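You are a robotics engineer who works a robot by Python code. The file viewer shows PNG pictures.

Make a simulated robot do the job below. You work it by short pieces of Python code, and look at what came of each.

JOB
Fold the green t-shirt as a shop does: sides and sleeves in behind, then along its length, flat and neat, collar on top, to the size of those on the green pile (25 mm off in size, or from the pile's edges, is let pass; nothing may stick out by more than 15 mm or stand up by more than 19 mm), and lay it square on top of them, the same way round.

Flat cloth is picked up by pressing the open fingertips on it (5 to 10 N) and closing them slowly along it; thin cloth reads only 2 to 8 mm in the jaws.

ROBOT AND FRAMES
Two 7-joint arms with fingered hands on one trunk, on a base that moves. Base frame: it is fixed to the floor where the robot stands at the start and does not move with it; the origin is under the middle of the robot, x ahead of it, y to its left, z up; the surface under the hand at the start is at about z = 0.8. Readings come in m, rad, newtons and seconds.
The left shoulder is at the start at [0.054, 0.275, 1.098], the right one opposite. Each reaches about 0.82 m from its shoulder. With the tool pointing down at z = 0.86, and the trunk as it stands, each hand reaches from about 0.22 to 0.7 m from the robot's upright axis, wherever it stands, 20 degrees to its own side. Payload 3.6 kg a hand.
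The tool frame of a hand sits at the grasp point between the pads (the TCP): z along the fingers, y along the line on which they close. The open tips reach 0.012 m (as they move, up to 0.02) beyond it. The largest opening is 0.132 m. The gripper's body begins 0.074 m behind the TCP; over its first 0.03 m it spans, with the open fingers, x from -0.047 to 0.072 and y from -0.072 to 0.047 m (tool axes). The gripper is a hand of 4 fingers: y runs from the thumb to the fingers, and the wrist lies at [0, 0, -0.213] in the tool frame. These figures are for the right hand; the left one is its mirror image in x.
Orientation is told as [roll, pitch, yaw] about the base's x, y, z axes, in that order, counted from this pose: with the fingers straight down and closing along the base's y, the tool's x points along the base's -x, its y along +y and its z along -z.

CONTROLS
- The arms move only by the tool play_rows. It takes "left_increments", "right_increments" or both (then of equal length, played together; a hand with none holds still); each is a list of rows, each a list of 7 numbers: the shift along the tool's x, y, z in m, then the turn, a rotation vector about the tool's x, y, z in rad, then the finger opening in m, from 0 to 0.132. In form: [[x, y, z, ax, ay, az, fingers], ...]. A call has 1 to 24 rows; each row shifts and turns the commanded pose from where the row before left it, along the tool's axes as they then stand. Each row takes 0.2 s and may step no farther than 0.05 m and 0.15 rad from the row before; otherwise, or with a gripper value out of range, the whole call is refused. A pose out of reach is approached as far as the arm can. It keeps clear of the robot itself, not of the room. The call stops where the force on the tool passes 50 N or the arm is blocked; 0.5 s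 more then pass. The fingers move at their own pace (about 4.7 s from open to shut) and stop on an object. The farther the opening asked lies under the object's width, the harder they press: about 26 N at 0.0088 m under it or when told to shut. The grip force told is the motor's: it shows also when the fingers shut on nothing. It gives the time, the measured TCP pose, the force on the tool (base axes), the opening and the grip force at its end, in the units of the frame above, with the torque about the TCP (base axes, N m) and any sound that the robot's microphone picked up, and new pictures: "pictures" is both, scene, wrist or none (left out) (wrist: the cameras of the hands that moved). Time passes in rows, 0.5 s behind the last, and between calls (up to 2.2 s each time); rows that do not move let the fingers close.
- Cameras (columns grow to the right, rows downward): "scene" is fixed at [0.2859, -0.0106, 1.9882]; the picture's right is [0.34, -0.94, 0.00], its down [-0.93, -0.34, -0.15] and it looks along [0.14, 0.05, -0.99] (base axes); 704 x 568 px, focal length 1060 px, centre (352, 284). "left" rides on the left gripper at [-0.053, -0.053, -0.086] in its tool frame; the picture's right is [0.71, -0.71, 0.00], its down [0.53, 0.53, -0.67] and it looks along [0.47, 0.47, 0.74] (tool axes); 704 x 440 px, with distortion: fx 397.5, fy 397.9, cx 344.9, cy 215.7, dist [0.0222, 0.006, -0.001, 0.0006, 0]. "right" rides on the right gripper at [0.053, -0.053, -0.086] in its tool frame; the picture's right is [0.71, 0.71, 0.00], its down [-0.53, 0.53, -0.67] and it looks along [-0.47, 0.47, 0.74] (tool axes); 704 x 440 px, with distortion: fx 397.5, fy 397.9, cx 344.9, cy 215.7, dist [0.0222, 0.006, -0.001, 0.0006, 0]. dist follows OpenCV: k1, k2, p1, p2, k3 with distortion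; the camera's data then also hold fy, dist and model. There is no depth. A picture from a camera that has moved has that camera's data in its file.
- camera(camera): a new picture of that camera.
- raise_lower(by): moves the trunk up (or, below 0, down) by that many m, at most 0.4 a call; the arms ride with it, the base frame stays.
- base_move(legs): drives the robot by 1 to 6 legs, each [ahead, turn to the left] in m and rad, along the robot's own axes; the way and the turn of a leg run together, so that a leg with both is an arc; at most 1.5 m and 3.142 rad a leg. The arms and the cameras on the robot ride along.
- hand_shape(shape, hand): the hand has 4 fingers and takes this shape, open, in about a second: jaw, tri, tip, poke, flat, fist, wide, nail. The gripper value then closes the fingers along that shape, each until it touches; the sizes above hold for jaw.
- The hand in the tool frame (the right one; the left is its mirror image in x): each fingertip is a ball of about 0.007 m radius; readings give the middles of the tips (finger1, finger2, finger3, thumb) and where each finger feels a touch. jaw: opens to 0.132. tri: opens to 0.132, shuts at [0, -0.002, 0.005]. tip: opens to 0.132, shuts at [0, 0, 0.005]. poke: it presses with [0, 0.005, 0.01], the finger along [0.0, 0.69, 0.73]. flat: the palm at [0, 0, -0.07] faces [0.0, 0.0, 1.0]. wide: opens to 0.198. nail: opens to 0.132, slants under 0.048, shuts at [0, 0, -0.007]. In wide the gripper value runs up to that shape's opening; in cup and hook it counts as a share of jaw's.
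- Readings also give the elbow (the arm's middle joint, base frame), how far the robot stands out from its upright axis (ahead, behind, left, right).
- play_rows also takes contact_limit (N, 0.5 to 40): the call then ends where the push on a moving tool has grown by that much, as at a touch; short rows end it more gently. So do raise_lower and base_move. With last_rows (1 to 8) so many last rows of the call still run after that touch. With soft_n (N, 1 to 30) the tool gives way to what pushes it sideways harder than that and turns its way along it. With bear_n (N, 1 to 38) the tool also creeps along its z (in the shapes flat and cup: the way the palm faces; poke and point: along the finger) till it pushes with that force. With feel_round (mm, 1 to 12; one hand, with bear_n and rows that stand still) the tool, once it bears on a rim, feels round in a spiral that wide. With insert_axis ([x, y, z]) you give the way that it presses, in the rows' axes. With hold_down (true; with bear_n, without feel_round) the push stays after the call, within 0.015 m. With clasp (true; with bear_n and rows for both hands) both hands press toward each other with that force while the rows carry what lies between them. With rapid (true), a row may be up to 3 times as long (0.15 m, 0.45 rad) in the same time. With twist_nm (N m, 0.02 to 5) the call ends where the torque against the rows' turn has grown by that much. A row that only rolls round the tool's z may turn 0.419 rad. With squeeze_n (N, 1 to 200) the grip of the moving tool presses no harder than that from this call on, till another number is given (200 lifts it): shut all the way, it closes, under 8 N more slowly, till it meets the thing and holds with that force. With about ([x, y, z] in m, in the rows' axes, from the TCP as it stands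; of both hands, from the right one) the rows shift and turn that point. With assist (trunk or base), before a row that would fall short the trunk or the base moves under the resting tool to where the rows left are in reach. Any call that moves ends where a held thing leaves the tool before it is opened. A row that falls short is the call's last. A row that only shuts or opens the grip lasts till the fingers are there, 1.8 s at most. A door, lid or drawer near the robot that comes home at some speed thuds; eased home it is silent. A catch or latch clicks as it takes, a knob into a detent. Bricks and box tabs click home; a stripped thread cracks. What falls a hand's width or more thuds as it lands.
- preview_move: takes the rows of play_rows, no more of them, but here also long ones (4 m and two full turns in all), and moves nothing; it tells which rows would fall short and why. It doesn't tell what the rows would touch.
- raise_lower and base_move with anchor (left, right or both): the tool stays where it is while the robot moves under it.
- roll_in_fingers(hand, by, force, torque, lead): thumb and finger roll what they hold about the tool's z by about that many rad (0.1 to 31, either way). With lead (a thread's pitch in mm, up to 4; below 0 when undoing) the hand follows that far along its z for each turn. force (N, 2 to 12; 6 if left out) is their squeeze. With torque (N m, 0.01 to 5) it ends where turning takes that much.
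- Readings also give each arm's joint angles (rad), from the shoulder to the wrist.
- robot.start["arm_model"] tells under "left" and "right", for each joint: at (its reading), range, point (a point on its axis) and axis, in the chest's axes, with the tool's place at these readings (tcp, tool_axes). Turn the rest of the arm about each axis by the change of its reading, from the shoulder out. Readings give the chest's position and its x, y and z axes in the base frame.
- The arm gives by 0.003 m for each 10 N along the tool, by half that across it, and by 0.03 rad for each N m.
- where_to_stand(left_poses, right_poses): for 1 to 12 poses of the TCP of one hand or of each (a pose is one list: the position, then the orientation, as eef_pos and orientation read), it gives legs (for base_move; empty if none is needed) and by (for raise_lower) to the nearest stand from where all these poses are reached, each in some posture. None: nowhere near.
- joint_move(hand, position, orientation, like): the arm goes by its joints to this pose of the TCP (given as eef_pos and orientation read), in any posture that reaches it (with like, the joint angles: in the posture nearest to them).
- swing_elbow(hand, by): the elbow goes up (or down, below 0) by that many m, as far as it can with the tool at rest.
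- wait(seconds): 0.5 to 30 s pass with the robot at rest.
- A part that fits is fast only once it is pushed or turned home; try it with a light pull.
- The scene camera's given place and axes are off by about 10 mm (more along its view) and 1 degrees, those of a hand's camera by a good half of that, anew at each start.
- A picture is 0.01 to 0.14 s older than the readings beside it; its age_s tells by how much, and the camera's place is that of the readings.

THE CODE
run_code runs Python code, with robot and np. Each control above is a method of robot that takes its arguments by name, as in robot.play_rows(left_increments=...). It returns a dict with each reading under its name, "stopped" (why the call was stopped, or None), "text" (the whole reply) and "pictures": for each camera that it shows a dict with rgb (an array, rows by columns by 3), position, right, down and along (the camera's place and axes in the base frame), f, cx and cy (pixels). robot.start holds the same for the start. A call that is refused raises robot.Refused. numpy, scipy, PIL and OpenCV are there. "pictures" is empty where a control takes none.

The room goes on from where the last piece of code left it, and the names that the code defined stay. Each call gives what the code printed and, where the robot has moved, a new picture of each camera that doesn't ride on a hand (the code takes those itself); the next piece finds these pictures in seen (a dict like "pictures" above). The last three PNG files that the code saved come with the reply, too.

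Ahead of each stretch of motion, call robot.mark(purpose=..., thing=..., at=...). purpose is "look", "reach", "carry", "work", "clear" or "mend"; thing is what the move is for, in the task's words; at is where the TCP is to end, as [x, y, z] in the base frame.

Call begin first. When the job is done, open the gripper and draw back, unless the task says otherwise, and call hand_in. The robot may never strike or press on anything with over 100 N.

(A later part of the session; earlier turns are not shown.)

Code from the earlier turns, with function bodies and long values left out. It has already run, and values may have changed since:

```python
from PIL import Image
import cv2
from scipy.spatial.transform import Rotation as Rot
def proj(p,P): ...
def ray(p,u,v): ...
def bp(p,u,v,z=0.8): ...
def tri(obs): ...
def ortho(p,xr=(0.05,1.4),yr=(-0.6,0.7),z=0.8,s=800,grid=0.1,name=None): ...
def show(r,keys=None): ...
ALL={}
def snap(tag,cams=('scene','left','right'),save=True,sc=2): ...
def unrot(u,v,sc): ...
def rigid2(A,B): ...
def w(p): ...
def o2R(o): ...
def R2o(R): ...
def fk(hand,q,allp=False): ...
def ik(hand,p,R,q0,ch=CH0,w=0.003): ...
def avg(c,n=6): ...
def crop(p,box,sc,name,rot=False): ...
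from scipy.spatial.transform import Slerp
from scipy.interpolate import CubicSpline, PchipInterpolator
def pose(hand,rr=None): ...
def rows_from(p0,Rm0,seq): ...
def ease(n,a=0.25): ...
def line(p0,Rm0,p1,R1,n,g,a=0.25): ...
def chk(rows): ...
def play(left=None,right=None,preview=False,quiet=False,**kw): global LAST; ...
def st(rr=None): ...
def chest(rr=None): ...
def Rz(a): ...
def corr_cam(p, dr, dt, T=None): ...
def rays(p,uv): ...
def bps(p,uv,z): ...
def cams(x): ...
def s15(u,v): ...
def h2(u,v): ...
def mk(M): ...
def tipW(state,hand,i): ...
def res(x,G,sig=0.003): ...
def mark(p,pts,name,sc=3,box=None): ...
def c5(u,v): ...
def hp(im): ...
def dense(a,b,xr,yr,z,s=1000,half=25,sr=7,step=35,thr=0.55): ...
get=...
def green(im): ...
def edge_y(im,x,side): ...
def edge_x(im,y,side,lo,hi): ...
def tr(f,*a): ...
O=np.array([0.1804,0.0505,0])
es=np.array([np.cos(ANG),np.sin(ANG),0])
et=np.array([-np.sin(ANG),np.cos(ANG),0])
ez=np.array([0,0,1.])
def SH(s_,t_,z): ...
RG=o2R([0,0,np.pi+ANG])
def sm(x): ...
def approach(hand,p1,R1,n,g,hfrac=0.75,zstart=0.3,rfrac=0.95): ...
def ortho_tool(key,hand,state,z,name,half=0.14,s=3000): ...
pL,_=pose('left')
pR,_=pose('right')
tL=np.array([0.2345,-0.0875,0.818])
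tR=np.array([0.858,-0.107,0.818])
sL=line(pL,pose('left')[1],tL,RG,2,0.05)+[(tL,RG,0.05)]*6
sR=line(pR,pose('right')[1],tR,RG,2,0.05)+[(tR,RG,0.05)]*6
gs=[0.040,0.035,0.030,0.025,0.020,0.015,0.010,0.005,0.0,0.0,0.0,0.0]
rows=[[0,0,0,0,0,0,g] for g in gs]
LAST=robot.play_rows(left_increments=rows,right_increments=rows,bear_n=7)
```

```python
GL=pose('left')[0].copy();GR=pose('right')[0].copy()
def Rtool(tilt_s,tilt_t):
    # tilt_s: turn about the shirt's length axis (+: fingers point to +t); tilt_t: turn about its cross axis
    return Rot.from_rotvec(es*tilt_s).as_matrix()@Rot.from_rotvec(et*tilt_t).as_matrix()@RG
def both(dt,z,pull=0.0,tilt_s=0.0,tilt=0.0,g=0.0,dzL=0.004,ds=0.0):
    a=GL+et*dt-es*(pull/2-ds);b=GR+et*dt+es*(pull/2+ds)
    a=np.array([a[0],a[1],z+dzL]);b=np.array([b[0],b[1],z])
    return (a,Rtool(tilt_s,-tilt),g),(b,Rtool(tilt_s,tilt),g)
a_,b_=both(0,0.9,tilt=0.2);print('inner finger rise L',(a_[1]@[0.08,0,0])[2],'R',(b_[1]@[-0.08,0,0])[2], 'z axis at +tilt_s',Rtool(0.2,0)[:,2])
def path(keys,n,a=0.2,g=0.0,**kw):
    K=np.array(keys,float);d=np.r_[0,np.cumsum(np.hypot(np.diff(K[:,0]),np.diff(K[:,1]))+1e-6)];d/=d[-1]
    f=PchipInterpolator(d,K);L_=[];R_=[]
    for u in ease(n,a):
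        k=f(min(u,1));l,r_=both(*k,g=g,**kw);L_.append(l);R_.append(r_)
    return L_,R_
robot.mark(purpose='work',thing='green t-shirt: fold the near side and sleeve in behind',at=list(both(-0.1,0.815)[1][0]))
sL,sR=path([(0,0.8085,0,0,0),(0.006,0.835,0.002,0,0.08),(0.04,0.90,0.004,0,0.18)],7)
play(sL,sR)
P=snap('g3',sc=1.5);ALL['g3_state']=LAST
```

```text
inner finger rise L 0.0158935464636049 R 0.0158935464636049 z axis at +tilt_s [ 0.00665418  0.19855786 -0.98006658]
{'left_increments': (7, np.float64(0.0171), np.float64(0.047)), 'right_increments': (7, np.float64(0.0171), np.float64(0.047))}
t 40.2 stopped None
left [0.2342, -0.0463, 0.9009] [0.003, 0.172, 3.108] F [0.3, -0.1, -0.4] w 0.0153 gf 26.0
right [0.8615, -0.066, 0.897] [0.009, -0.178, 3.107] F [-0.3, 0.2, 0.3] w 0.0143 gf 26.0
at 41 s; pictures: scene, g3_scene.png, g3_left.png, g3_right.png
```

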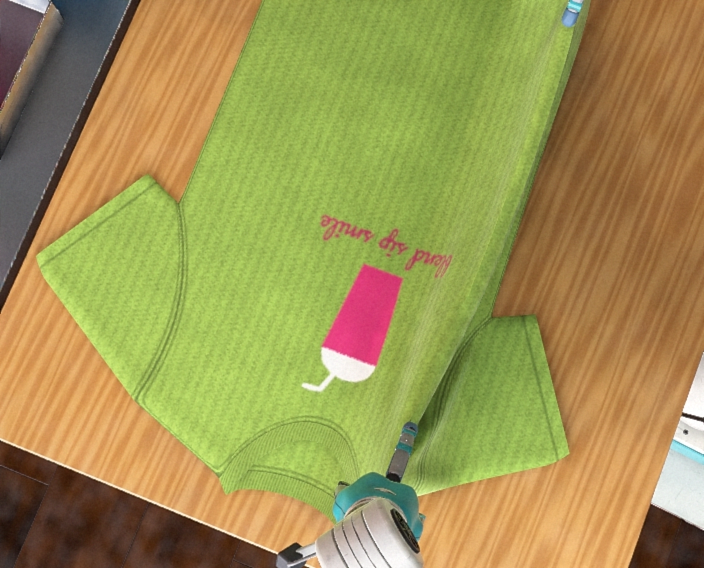

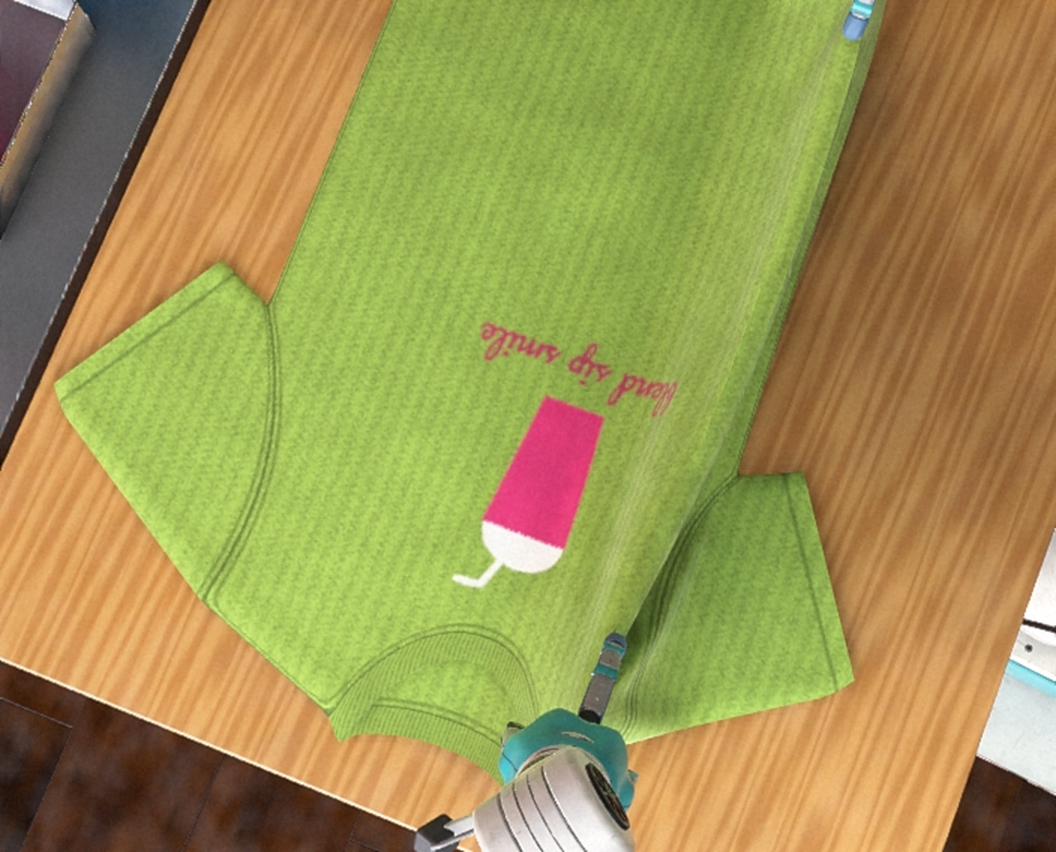

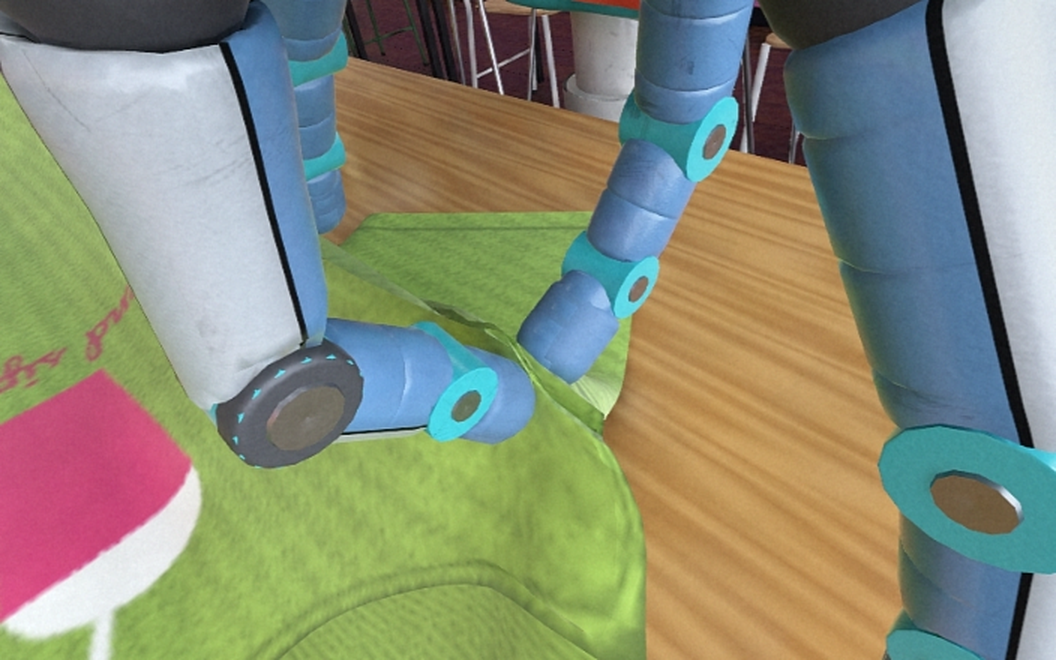

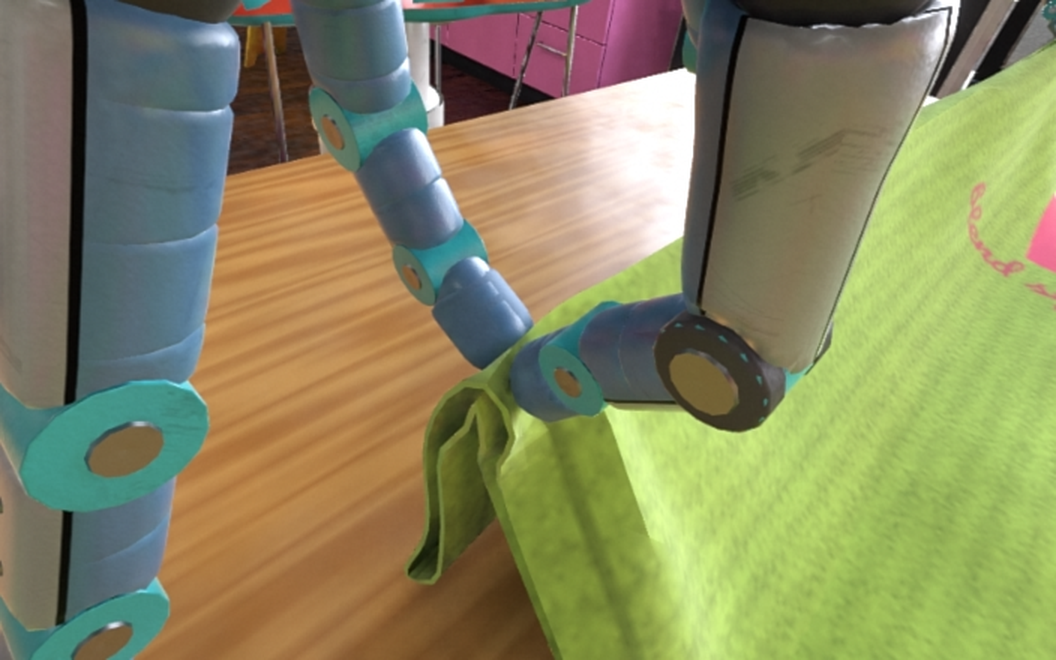

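```python
sL,sR=path([(0.04,0.90,0.004,0,0.18),(0.09,0.98,0.009,0,0.2),(0.16,1.07,0.011,0,0.2)],11)
o=play(sL,sR,preview=True)
if 'every row is in reach' in o['text']:
    play(sL+[sL[-1]]*2,sR+[sR[-1]]*2);print(LAST['left_mean force'],LAST['right_mean force'])
    P=snap('g4',sc=1.5);ALL['g4_state']=LAST
```

```text
{'left_increments': (11, np.float64(0.0222), np.float64(0.011)), 'right_increments': (11, np.float64(0.0222), np.float64(0.01))}
every row is in reach
left fingertips at the last pose, as now bent (base frame): [[0.161, 0.075, 1.054], [0.234, 0.066, 1.073], [0.309, 0.07, 1.085], [0.234, 0.081, 1.072]]
right fingertips at the last pose, as now bent (base frame): [[0.949, 0.049, 1.052], [0.87, 0.046, 1.069], [0.788, 0.055, 1.087], [0.87, 0.059, 1.068]]
{'left_increments': (13, np.float64(0.0222), np.float64(0.011)), 'right_increments': (13, np.float64(0.0222), np.float64(0.01))}
t 44.4 stopped None
left [0.2342, 0.073, 1.0735] [0.004, 0.203, 3.105] F [1.1, -0.2, -0.5] w 0.0153 gf 26.4
right [0.8705, 0.0518, 1.0699] [-0.002, -0.204, 3.105] F [-1.0, 0.2, 0.1] w 0.0143 gf 26.3
[1.0, -0.13, -0.41] [-1.05, 0.0, -0.09]
at 45 s; pictures: scene, g4_scene.png, g4_left.png, g4_right.png
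```

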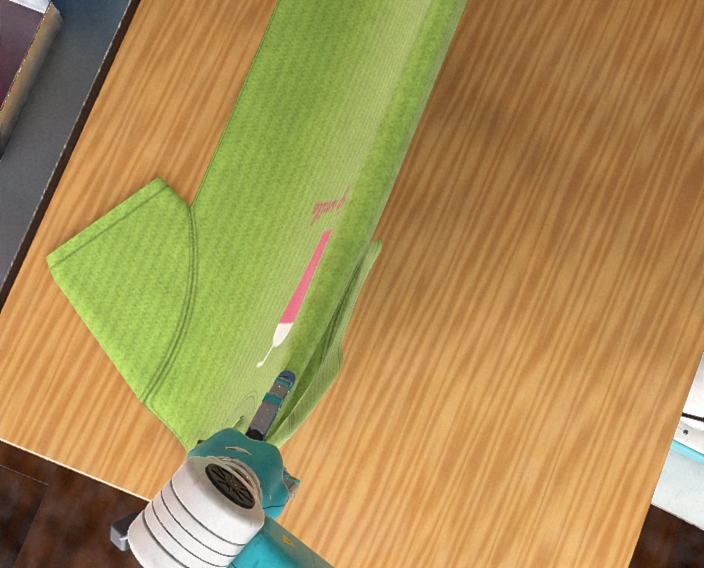

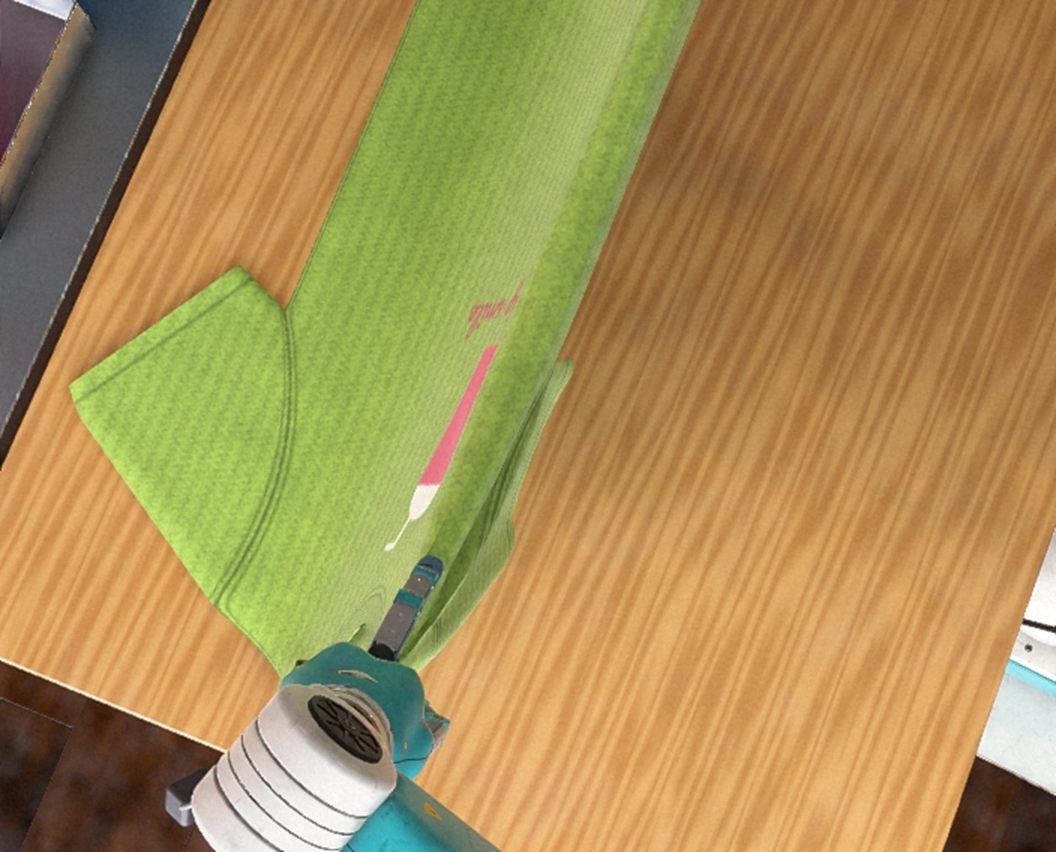

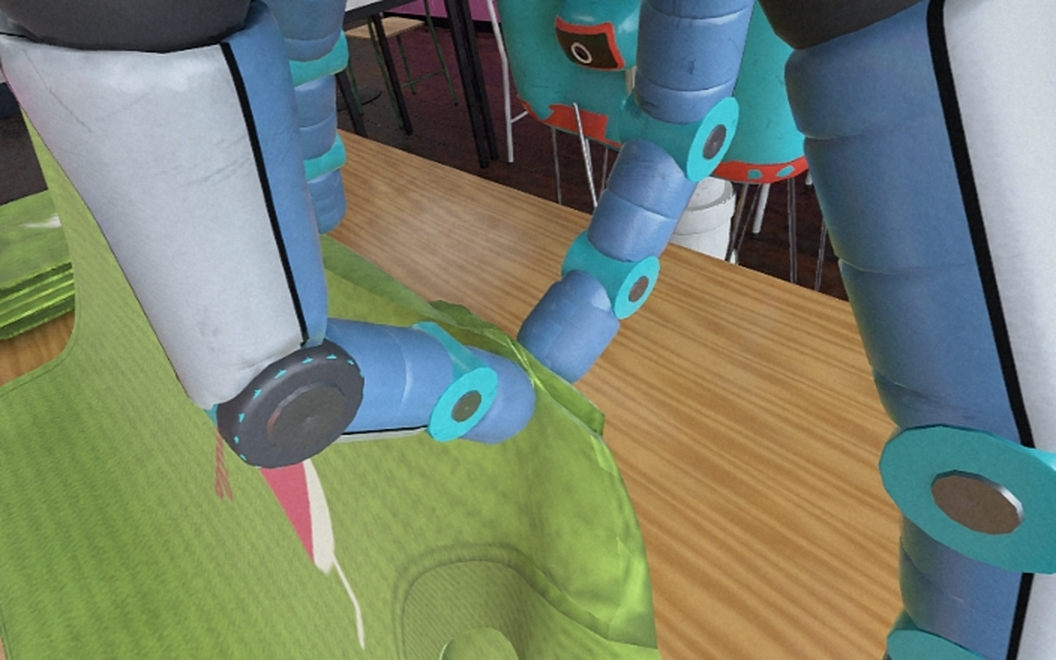

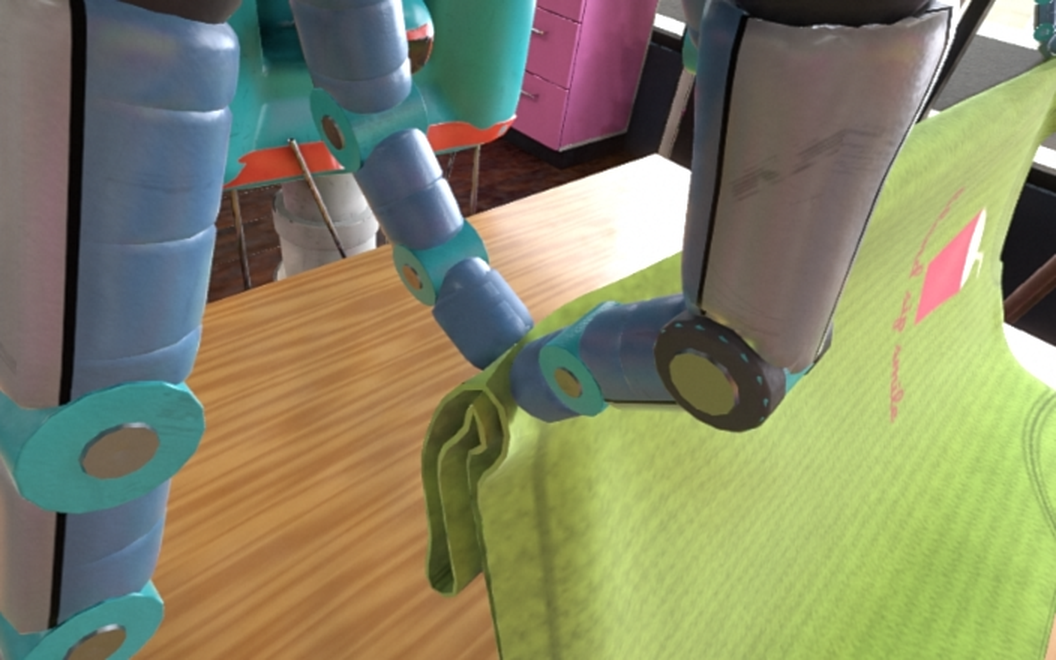

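```python
def toSH(P_): d=np.array(P_)-O;return np.round([d@es,d@et,P_[2]],3)
Sg,Lg,Rg=get('g4_scene'),get('g4_left'),get('g4_right')
Xp,e=tri([(Sg,*s15(490,345)),(Rg,*unrot(917,321,1.5))]);print('cupB (s=.295,t=+.023)',toSH(Xp),e)
Xp,e=tri([(Sg,*s15(388,548)),(Lg,*unrot(362,645,1.5))]);print('straw (s=.141,t=.042)',toSH(Xp),e)
for z in(0.8,0.82,0.85,0.88): print(z,toSH(bp(Sg,*s15(513,545),z)),toSH(bp(Sg,*s15(572,361),z+0.07)))
print('grips',toSH(pose('left')[0]),toSH(pose('right')[0]))
print('far tip',toSH(bp(Sg,*s15(69,386),0.803)),'far arm',toSH(bp(Sg,*s15(286,309),0.803)))
crop(avg('scene'),(220,200,420,470),4,'a.png')
```

```text
cupB (s=.295,t=+.023) [0.293 0.059 0.914] [array([-0.9, -0.3]), array([1. , 0.4])]
straw (s=.141,t=.042) [0.137 0.074 0.907] [array([-1.7, -1.1]), array([-3.4,  2.1])]
0.8 [ 0.177 -0.003  0.8  ] [0.311 0.004 0.87 ]
0.82 [ 0.176 -0.004  0.82 ] [0.308 0.003 0.89 ]
0.85 [ 0.174 -0.005  0.85 ] [0.302 0.001 0.92 ]
0.88 [ 0.172 -0.006  0.88 ] [ 0.297 -0.001  0.95 ]
grips [0.053 0.024 1.074] [0.69  0.024 1.07 ]
far tip [0.164 0.358 0.803] far arm [0.281 0.226 0.803]
at 45 s; pictures: a.png
```

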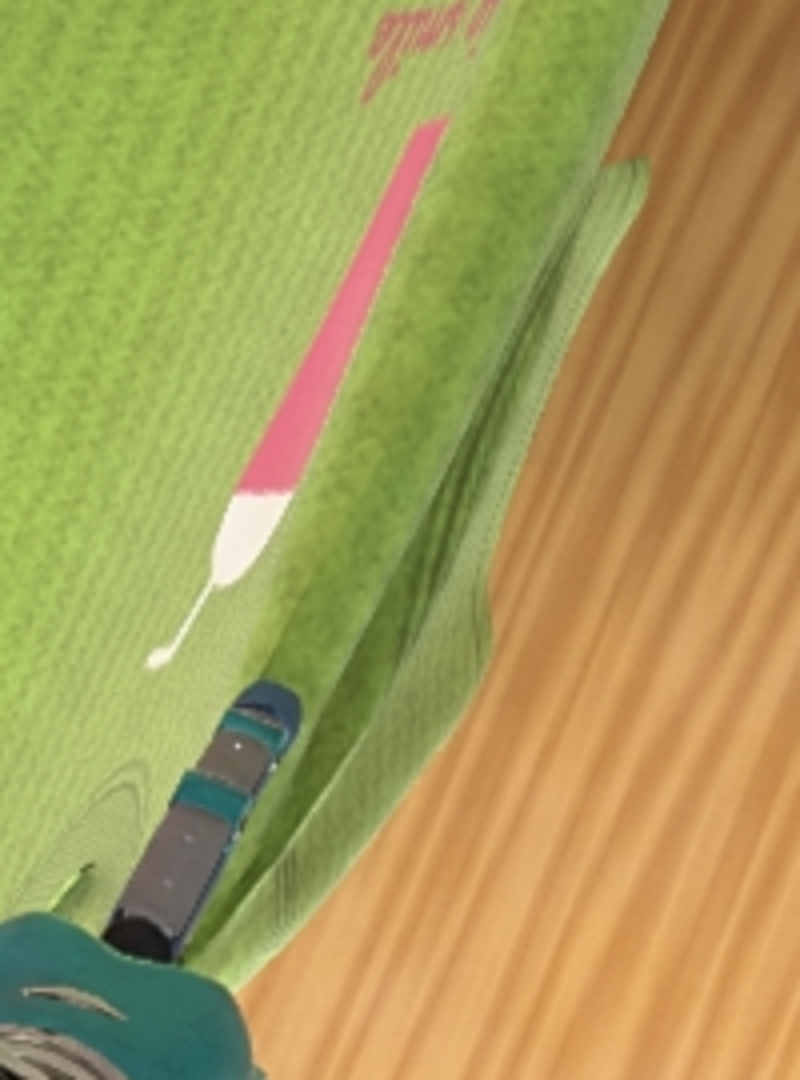

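```python
def keysA(d0): return [(d0,1.07,0.011,0,0.2),(d0-0.022,1.045,0.012,0,0.2),(d0-0.075,1.02,0.012,0,0.2),(d0-0.165,0.925,0.011,0,0.2),(d0-0.215,0.895,0.010,0,0.19),(d0-0.28,0.83,0.007,0,0.12),(d0-0.295,0.819,0.005,0,0.07)]
sL,sR=path(keysA(0.16),22)
o=play(sL,sR,preview=True)
for hnd,sq in(('left',sL),('right',sR)):
    q=np.array(LAST[hnd+'_joint angles'])
    for p_,R_,g in sq[1::4]+[sq[-1]]:
        q,e1,e2,el=ik(hnd,p_,R_,q,chest());print(hnd,p_.round(3),q.round(2),round(e1,4))
```

```text
{'left_increments': (22, np.float64(0.0215), np.float64(0.028)), 'right_increments': (22, np.float64(0.0215), np.float64(0.028))}
every row is in reach
left fingertips at the last pose, as now bent (base frame): [[0.154, -0.219, 0.813], [0.229, -0.228, 0.821], [0.305, -0.224, 0.824], [0.229, -0.214, 0.82]]
right fingertips at the last pose, as now bent (base frame): [[0.936, -0.245, 0.812], [0.855, -0.248, 0.818], [0.772, -0.239, 0.825], [0.856, -0.235, 0.817]]
left [0.234 0.063 1.061] [ 1.8   1.28 -1.45  1.14 -1.1   1.71  0.38] 0.0
left [ 0.231 -0.002  1.024] [ 1.74  1.52 -1.45  1.57 -1.08  1.57  0.52] 0.0
left [ 0.23  -0.059  0.963] [ 1.65  1.69 -1.5   1.89 -1.12  1.39  0.6 ] 0.0
left [ 0.228 -0.122  0.911] [ 1.56  1.84 -1.57  2.17 -1.21  1.22  0.66] 0.0
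left [ 0.227 -0.184  0.856] [ 1.45  1.93 -1.66  2.41 -1.42  1.06  0.78] 0.0
left [ 0.228 -0.222  0.823] [ 2.14  1.9  -2.54  2.48 -1.68  1.02  0.94] 0.0047
left [ 0.228 -0.222  0.823] [ 2.14  1.9  -2.54  2.48 -1.68  1.02  0.94] 0.0047
right [0.869 0.043 1.057] [ 1.89  0.82 -1.49  0.9  -1.06  1.67  0.42] 0.0
right [ 0.867 -0.022  1.02 ] [ 1.84  1.07 -1.49  1.42 -1.06  1.5   0.64] 0.0
right [ 0.865 -0.079  0.959] [ 1.76  1.22 -1.52  1.78 -1.13  1.33  0.78] 0.0
right [ 0.862 -0.143  0.907] [ 1.69  1.33 -1.57  2.08 -1.25  1.18  0.93] 0.0
right [ 0.859 -0.204  0.852] [ 1.6   1.38 -1.64  2.32 -1.49  1.08  1.13] 0.0
right [ 0.856 -0.242  0.819] [ 1.54  1.32 -1.69  2.45 -1.7   1.12  1.35] 0.0
right [ 0.856 -0.242  0.819] [ 1.54  1.32 -1.69  2.45 -1.7   1.12  1.35] 0.0
at 45 s; pictures: scene
```

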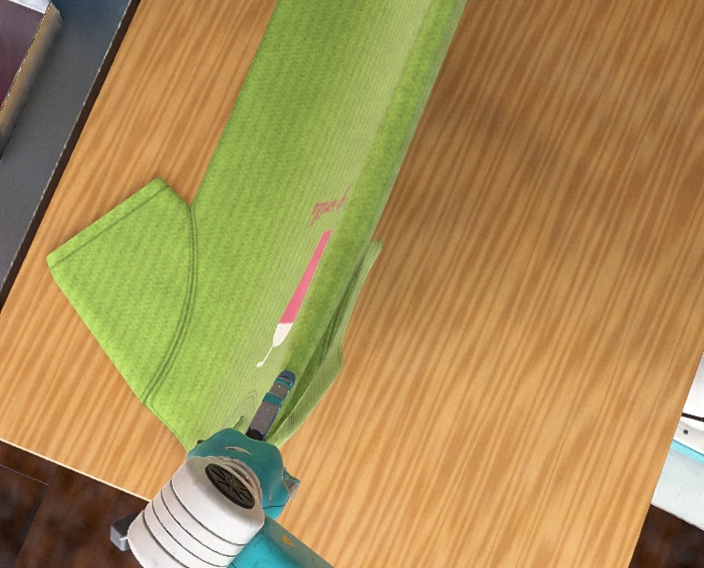

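```python
keys=[(0.16,1.07,0.011,0,0.2),(0.154,1.05,0.012,0,0.2),(0.10,1.022,0.012,0,0.2),(0.012,0.925,0.011,0,0.2),(-0.035,0.895,0.010,0,0.19),(-0.098,0.832,0.007,0,0.12),(-0.112,0.820,0.005,0,0.07)]
sL,sR=path(keys,23,a=0.12)
play(sL,sR)
P=snap('g5',sc=1.5);ALL['g5_state']=LAST
```

```text
{'left_increments': (23, np.float64(0.0198), np.float64(0.031)), 'right_increments': (23, np.float64(0.0198), np.float64(0.031))}
t 50.0 stopped None
left [0.2296, -0.1986, 0.8242] [-0.001, 0.078, 3.11] F [0.3, 0.3, 0.1] w 0.0153 gf 26.4
right [0.856, -0.2195, 0.8205] [-0.004, -0.072, 3.103] F [-0.2, 0.5, 0.6] w 0.0141 gf 26.2
at 50 s; pictures: scene, g5_scene.png, g5_left.png, g5_right.png
```

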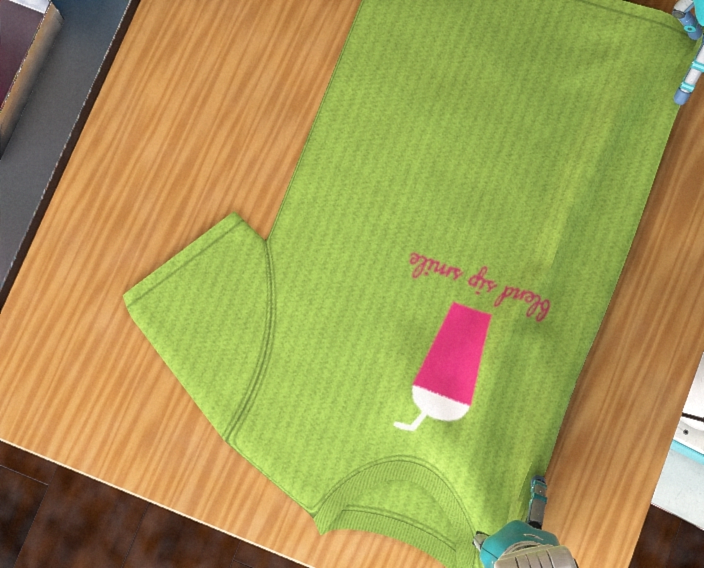

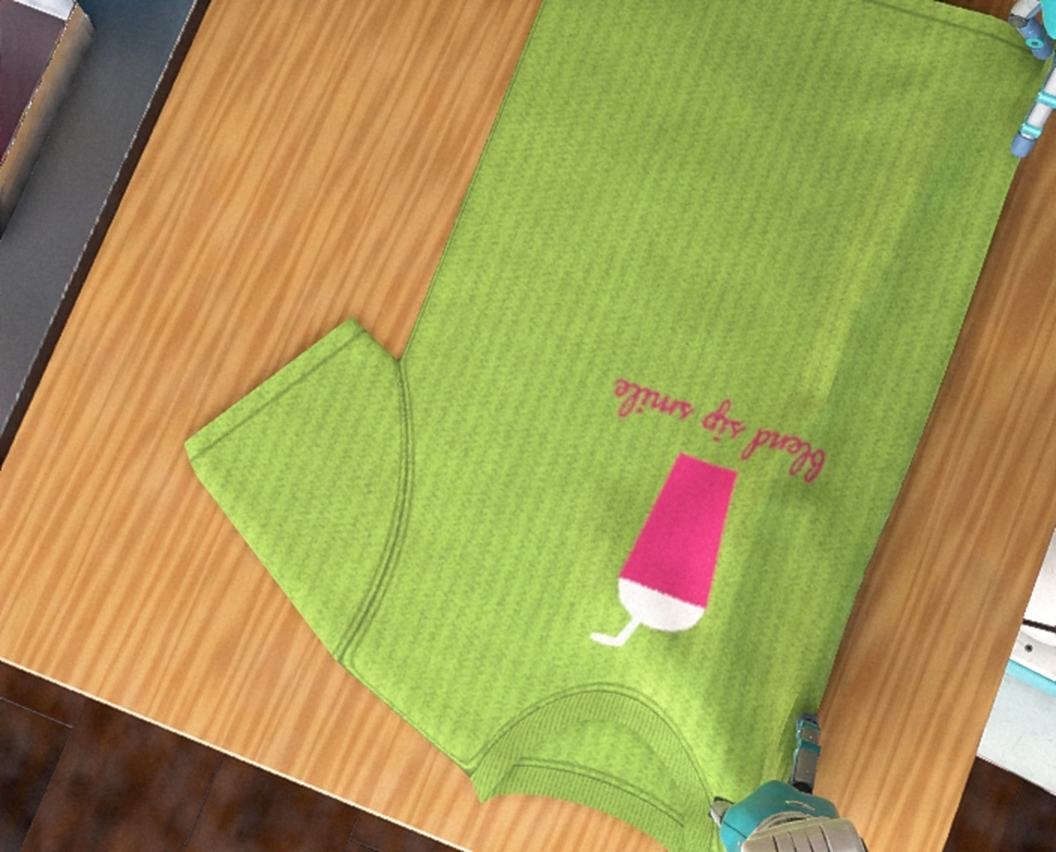

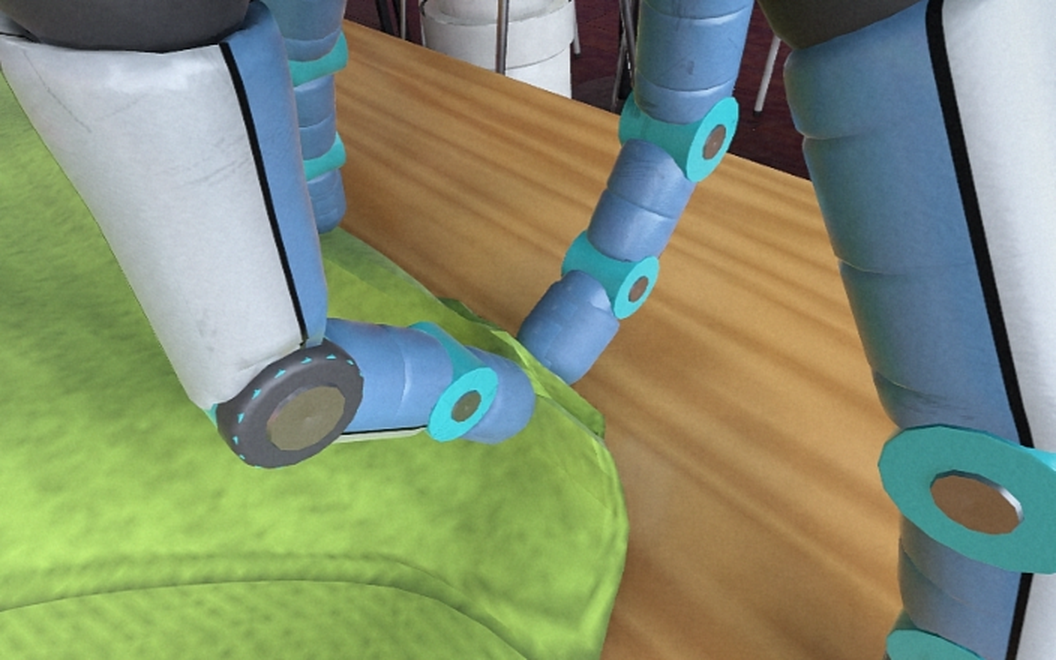

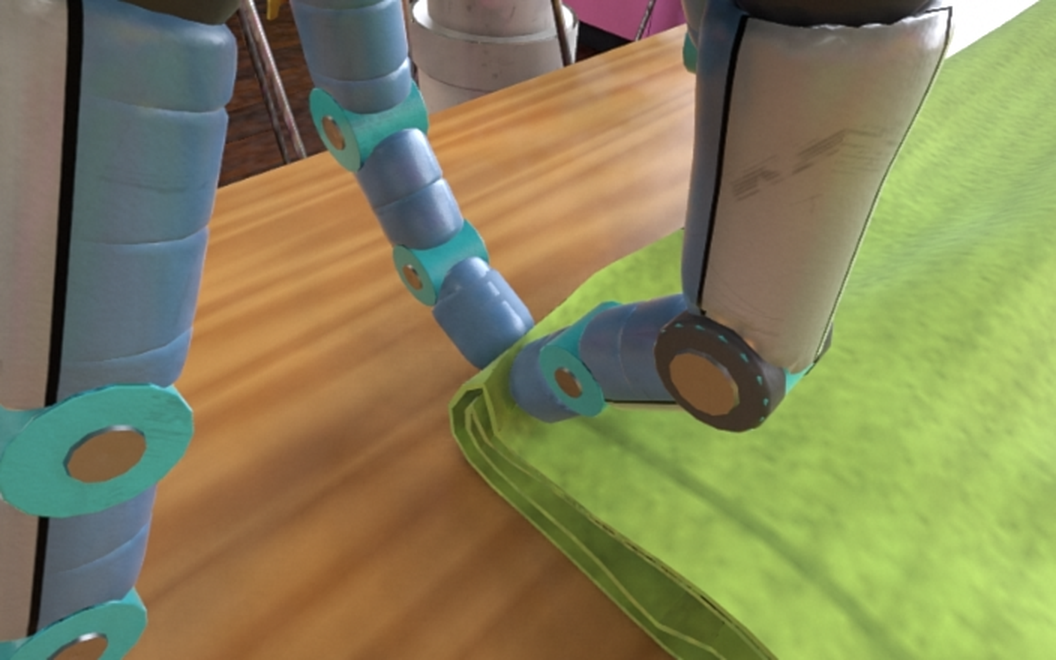

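```python
def orthoSH(p,sr=(-0.05,0.75),tr_=(-0.35,0.35),z=0.805,s=1400,grid=0.05,enh=False):
    ss=np.arange(sr[0],sr[1],1/s);tt=np.arange(tr_[1],tr_[0],-1/s)
    Sg_,Tg_=np.meshgrid(ss,tt)
    W=O+Sg_[...,None]*es+Tg_[...,None]*et+z*ez
    uv=proj(p,W).astype(np.float32);im=np.ascontiguousarray(cv2.remap(p['rgb'],uv[...,0],uv[...,1],cv2.INTER_CUBIC))
    if enh:
        g=cv2.GaussianBlur(im[...,1].astype(np.float32),(0,0),4);m=green(im);md=np.median(g[m])
        g=np.clip(128+(g-md)*4,0,255).astype('uint8');im=np.where(m[...,None],g[...,None],im).astype('uint8');im=np.ascontiguousarray(im)
    if grid:
        ov=im.copy()
        for x in np.arange(np.ceil(sr[0]/grid)*grid,sr[1],grid): c=int(round((x-sr[0])*s));cv2.line(ov,(c,0),(c,im.shape[0]),(255,255,255),1)
        for y in np.arange(np.ceil(tr_[0]/grid)*grid,tr_[1],grid): r_=int(round((tr_[1]-y)*s));cv2.line(ov,(0,r_),(im.shape[1],r_),(255,255,255),1)
        im=cv2.addWeighted(ov,0.3,im,0.7,0)
        for x in np.arange(np.ceil(sr[0]/grid)*grid,sr[1],grid): cv2.putText(im,f'{x:.2f}',(int(round((x-sr[0])*s))+2,12),0,0.42,(255,255,0),1)
        for y in np.arange(np.ceil(tr_[0]/grid)*grid,tr_[1],grid): cv2.putText(im,f'{y:.2f}',(2,int(round((tr_[1]-y)*s))-2),0,0.42,(255,255,0),1)
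    return im
ALL['g5_scene']=avg('scene')
Image.fromarray(orthoSH(get('g5_scene'))).save('a.png');Image.fromarray(orthoSH(get('g5_scene'),enh=True,grid=0)).save('b.png')
```

```text
at 50 s; pictures: a.png, b.png
```

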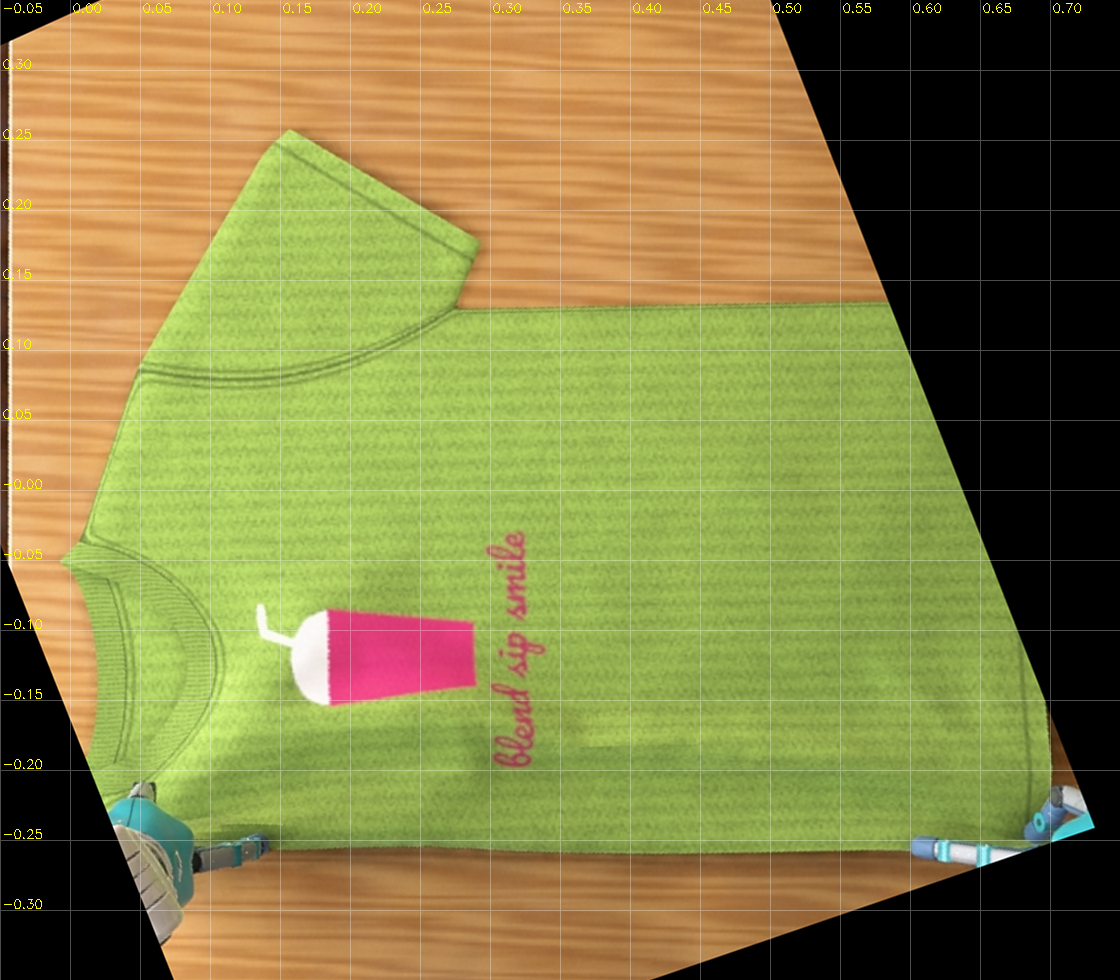

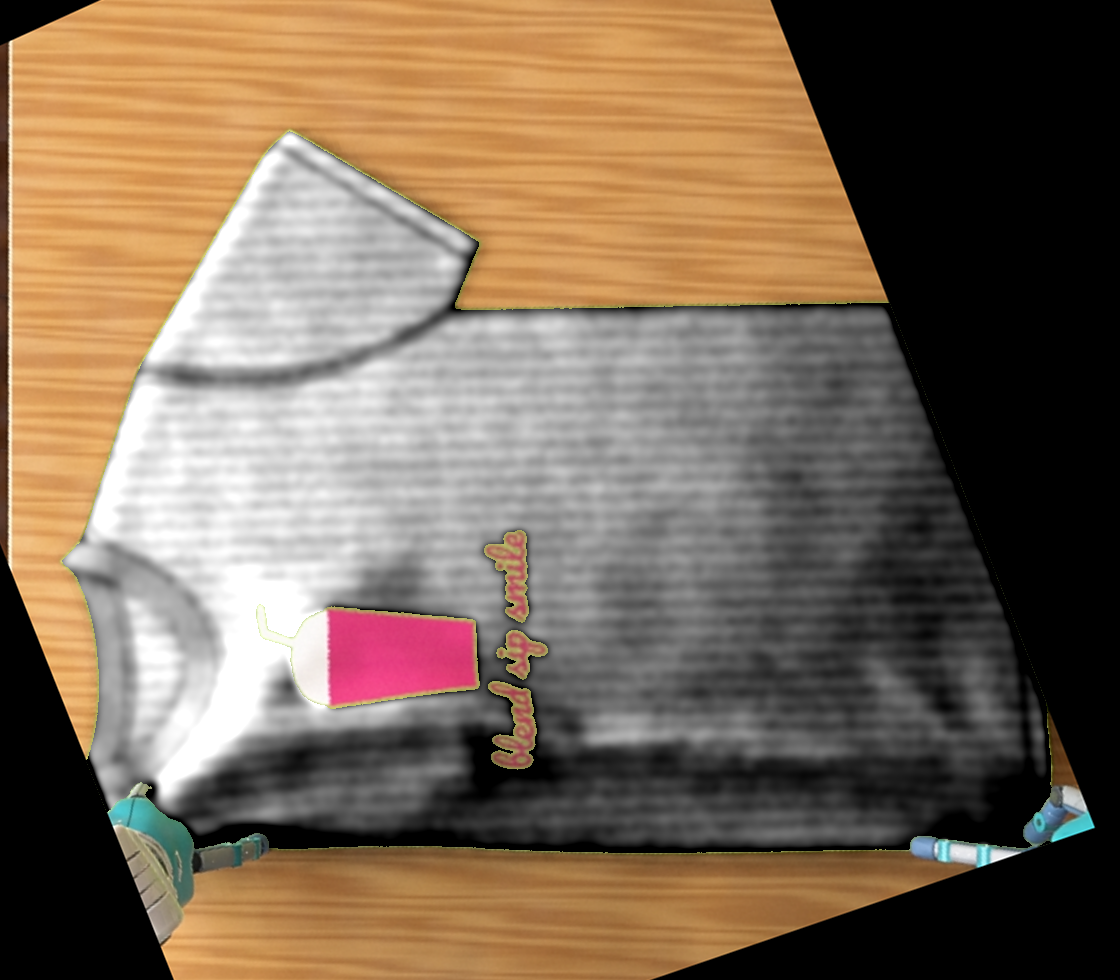

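```python
def sweep(A,B,sr,tr_,zs,s=1000,win=9,hpass=(1.2,5)):
    best=None;sc=[]
    def f(im):
        g=im.astype(np.float32).mean(2);g=np.log(g+10);return cv2.GaussianBlur(g,(0,0),hpass[0])-cv2.GaussianBlur(g,(0,0),hpass[1])
    val=None
    for z in zs:
        a=orthoSH(A,sr,tr_,z,s,0);b=orthoSH(B,sr,tr_,z,s,0);ia=f(a);ib=f(b)
        bl=lambda x:cv2.GaussianBlur(x,(0,0),win)
        n=bl(ia*ib)/np.sqrt(bl(ia*ia)*bl(ib*ib)+1e-12)
        n[~((a.sum(2)>30)&(b.sum(2)>30))]=0
        sc.append(n)
    sc=np.array(sc);k=sc.argmax(0);return np.array(zs)[k],sc.max(0),sc
def hmap(Z,C,sr,tr_,s,z0=0.80,z1=0.84,thr=0.4,up=1,step=0.025):
    v=np.clip((Z-z0)/(z1-z0),0,1);im=cv2.applyColorMap((v*255).astype('uint8'),cv2.COLORMAP_TURBO)[...,::-1].copy();im[C<thr]=40
    im=cv2.resize(im,None,fx=up,fy=up,interpolation=cv2.INTER_NEAREST);S_=s*up
    for x in np.arange(np.ceil(sr[0]/step)*step,sr[1]-0.005,step):
        for y in np.arange(np.ceil(tr_[0]/step)*step+step,tr_[1],step):
            i,j=int((tr_[1]-y)*s),int((x-sr[0])*s)
            if 0<=i<Z.shape[0] and C[i,j]>=thr: cv2.putText(im,f'{(Z[i,j]-0.8)*1000:.0f}',(j*up-7,i*up+4),0,0.4,(255,255,255),1)
    for x in np.arange(np.ceil(sr[0]/0.05)*0.05,sr[1],0.05): cv2.putText(im,f'{x:.2f}',(int(round((x-sr[0])*S_))-12,12),0,0.42,(255,255,0),1)
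    for y in np.arange(np.ceil(tr_[0]/0.05)*0.05,tr_[1],0.05): cv2.putText(im,f'{y:.2f}',(2,int(round((tr_[1]-y)*S_))+4),0,0.42,(255,255,0),1)
    return im
ALL['g5_left']=avg('left');ALL['g5_right']=avg('right')
sr=(-0.02,0.72);tr_=(-0.28,0.0);zs=np.arange(0.795,0.85,0.0015)
ZL,CL,_=sweep(get('g5_scene'),get('g5_left'),sr,tr_,zs);ZR,CR,_=sweep(get('g5_scene'),get('g5_right'),sr,tr_,zs)
Z=np.where(CL>CR,ZL,ZR);C=np.maximum(CL,CR)
Image.fromarray(hmap(Z,C,sr,tr_,1000,up=2)).save('a.png')
Image.fromarray(np.vstack([orthoSH(get('g5_left'),sr,tr_,0.812,1800),orthoSH(get('g5_right'),sr,tr_,0.812,1800)])).save('b.png')
```

```text
at 50 s; pictures: a.png, b.png
```

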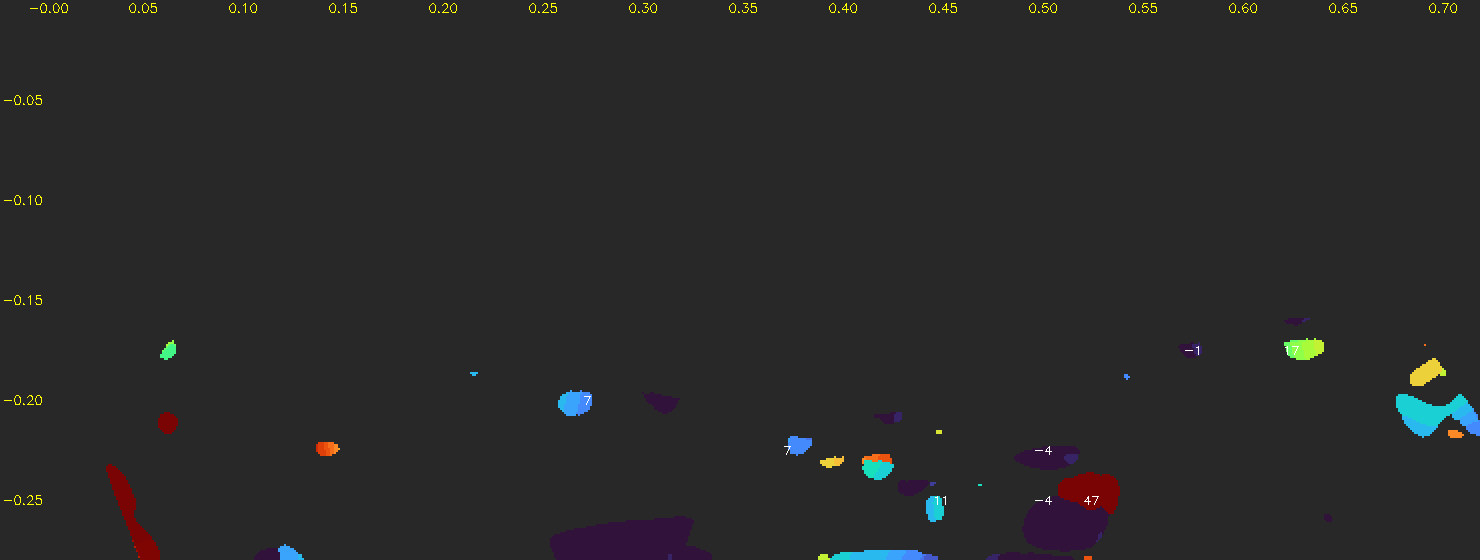

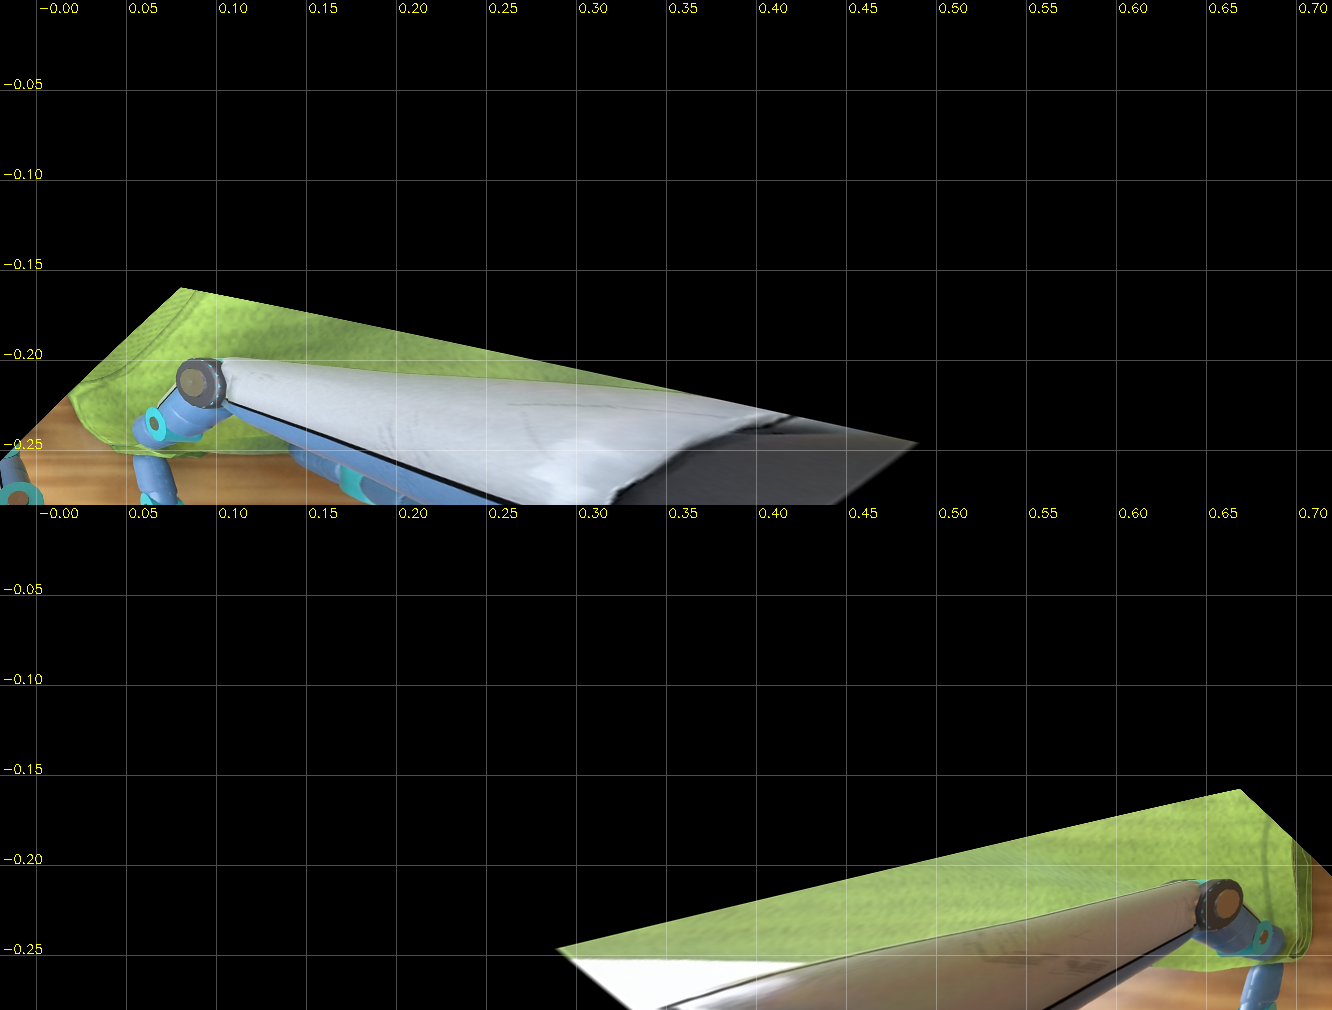

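```python
robot.mark(purpose='clear',thing='green t-shirt: near fold',at=list(SH(0.69,-0.12,0.9)))
def rel(hand,out,end,Rend,n):
    p0,Rm=pose(hand)
    s_=[(p0+out*0.002,Rm,0.02),(p0+out*0.005,Rm,0.026),(p0+out*0.008+ez*0.002,Rm,0.032),(p0+out*0.010+ez*0.008,Rm,0.038),(p0+out*0.010+ez*0.022,Rm,0.044)]
    a=s_[-1][0];sl=Slerp([0,1],Rot.from_matrix([Rm,Rend]))
    for i in range(n):
        u=(i+1)/n;p=a+(end-a)*sm(u);p[2]=a[2]+(end[2]-a[2])*(1-(1-u)**2.5)
        s_.append((p,sl(float(sm(u))).as_matrix(),0.05))
    return s_
sL=rel('left',-et,SH(0.045,-0.10,0.90),RG,7);sR=rel('right',-et,SH(0.685,-0.10,0.90),RG,7)
play(sL,sR)
for c in('scene','left','right'): ALL['g6_'+c]=avg(c)
ALL['g6_state']=LAST
for c,n in(('left','a.png'),('right','b.png')): Image.fromarray(ALL['g6_'+c]['rgb'][::-1,::-1]).resize((1408,880),Image.LANCZOS).save(n)
Image.fromarray(orthoSH(get('g6_scene'),tr_=(-0.32,0.3))).save('c.png')
```

```text
{'left_increments': (12, np.float64(0.0343), np.float64(0.017)), 'right_increments': (12, np.float64(0.0342), np.float64(0.015))}
t 52.9 stopped None
left [0.2228, -0.0508, 0.8994] [0.002, -0.003, 3.11] F [0.1, -0.1, 0.1] w 0.0493 gf 0.2
right [0.8609, -0.071, 0.8996] [0.007, -0.001, 3.11] F [0.0, -0.3, 0.4] w 0.0498 gf 0.0
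at 53 s; pictures: scene, a.png, b.png, c.png
```

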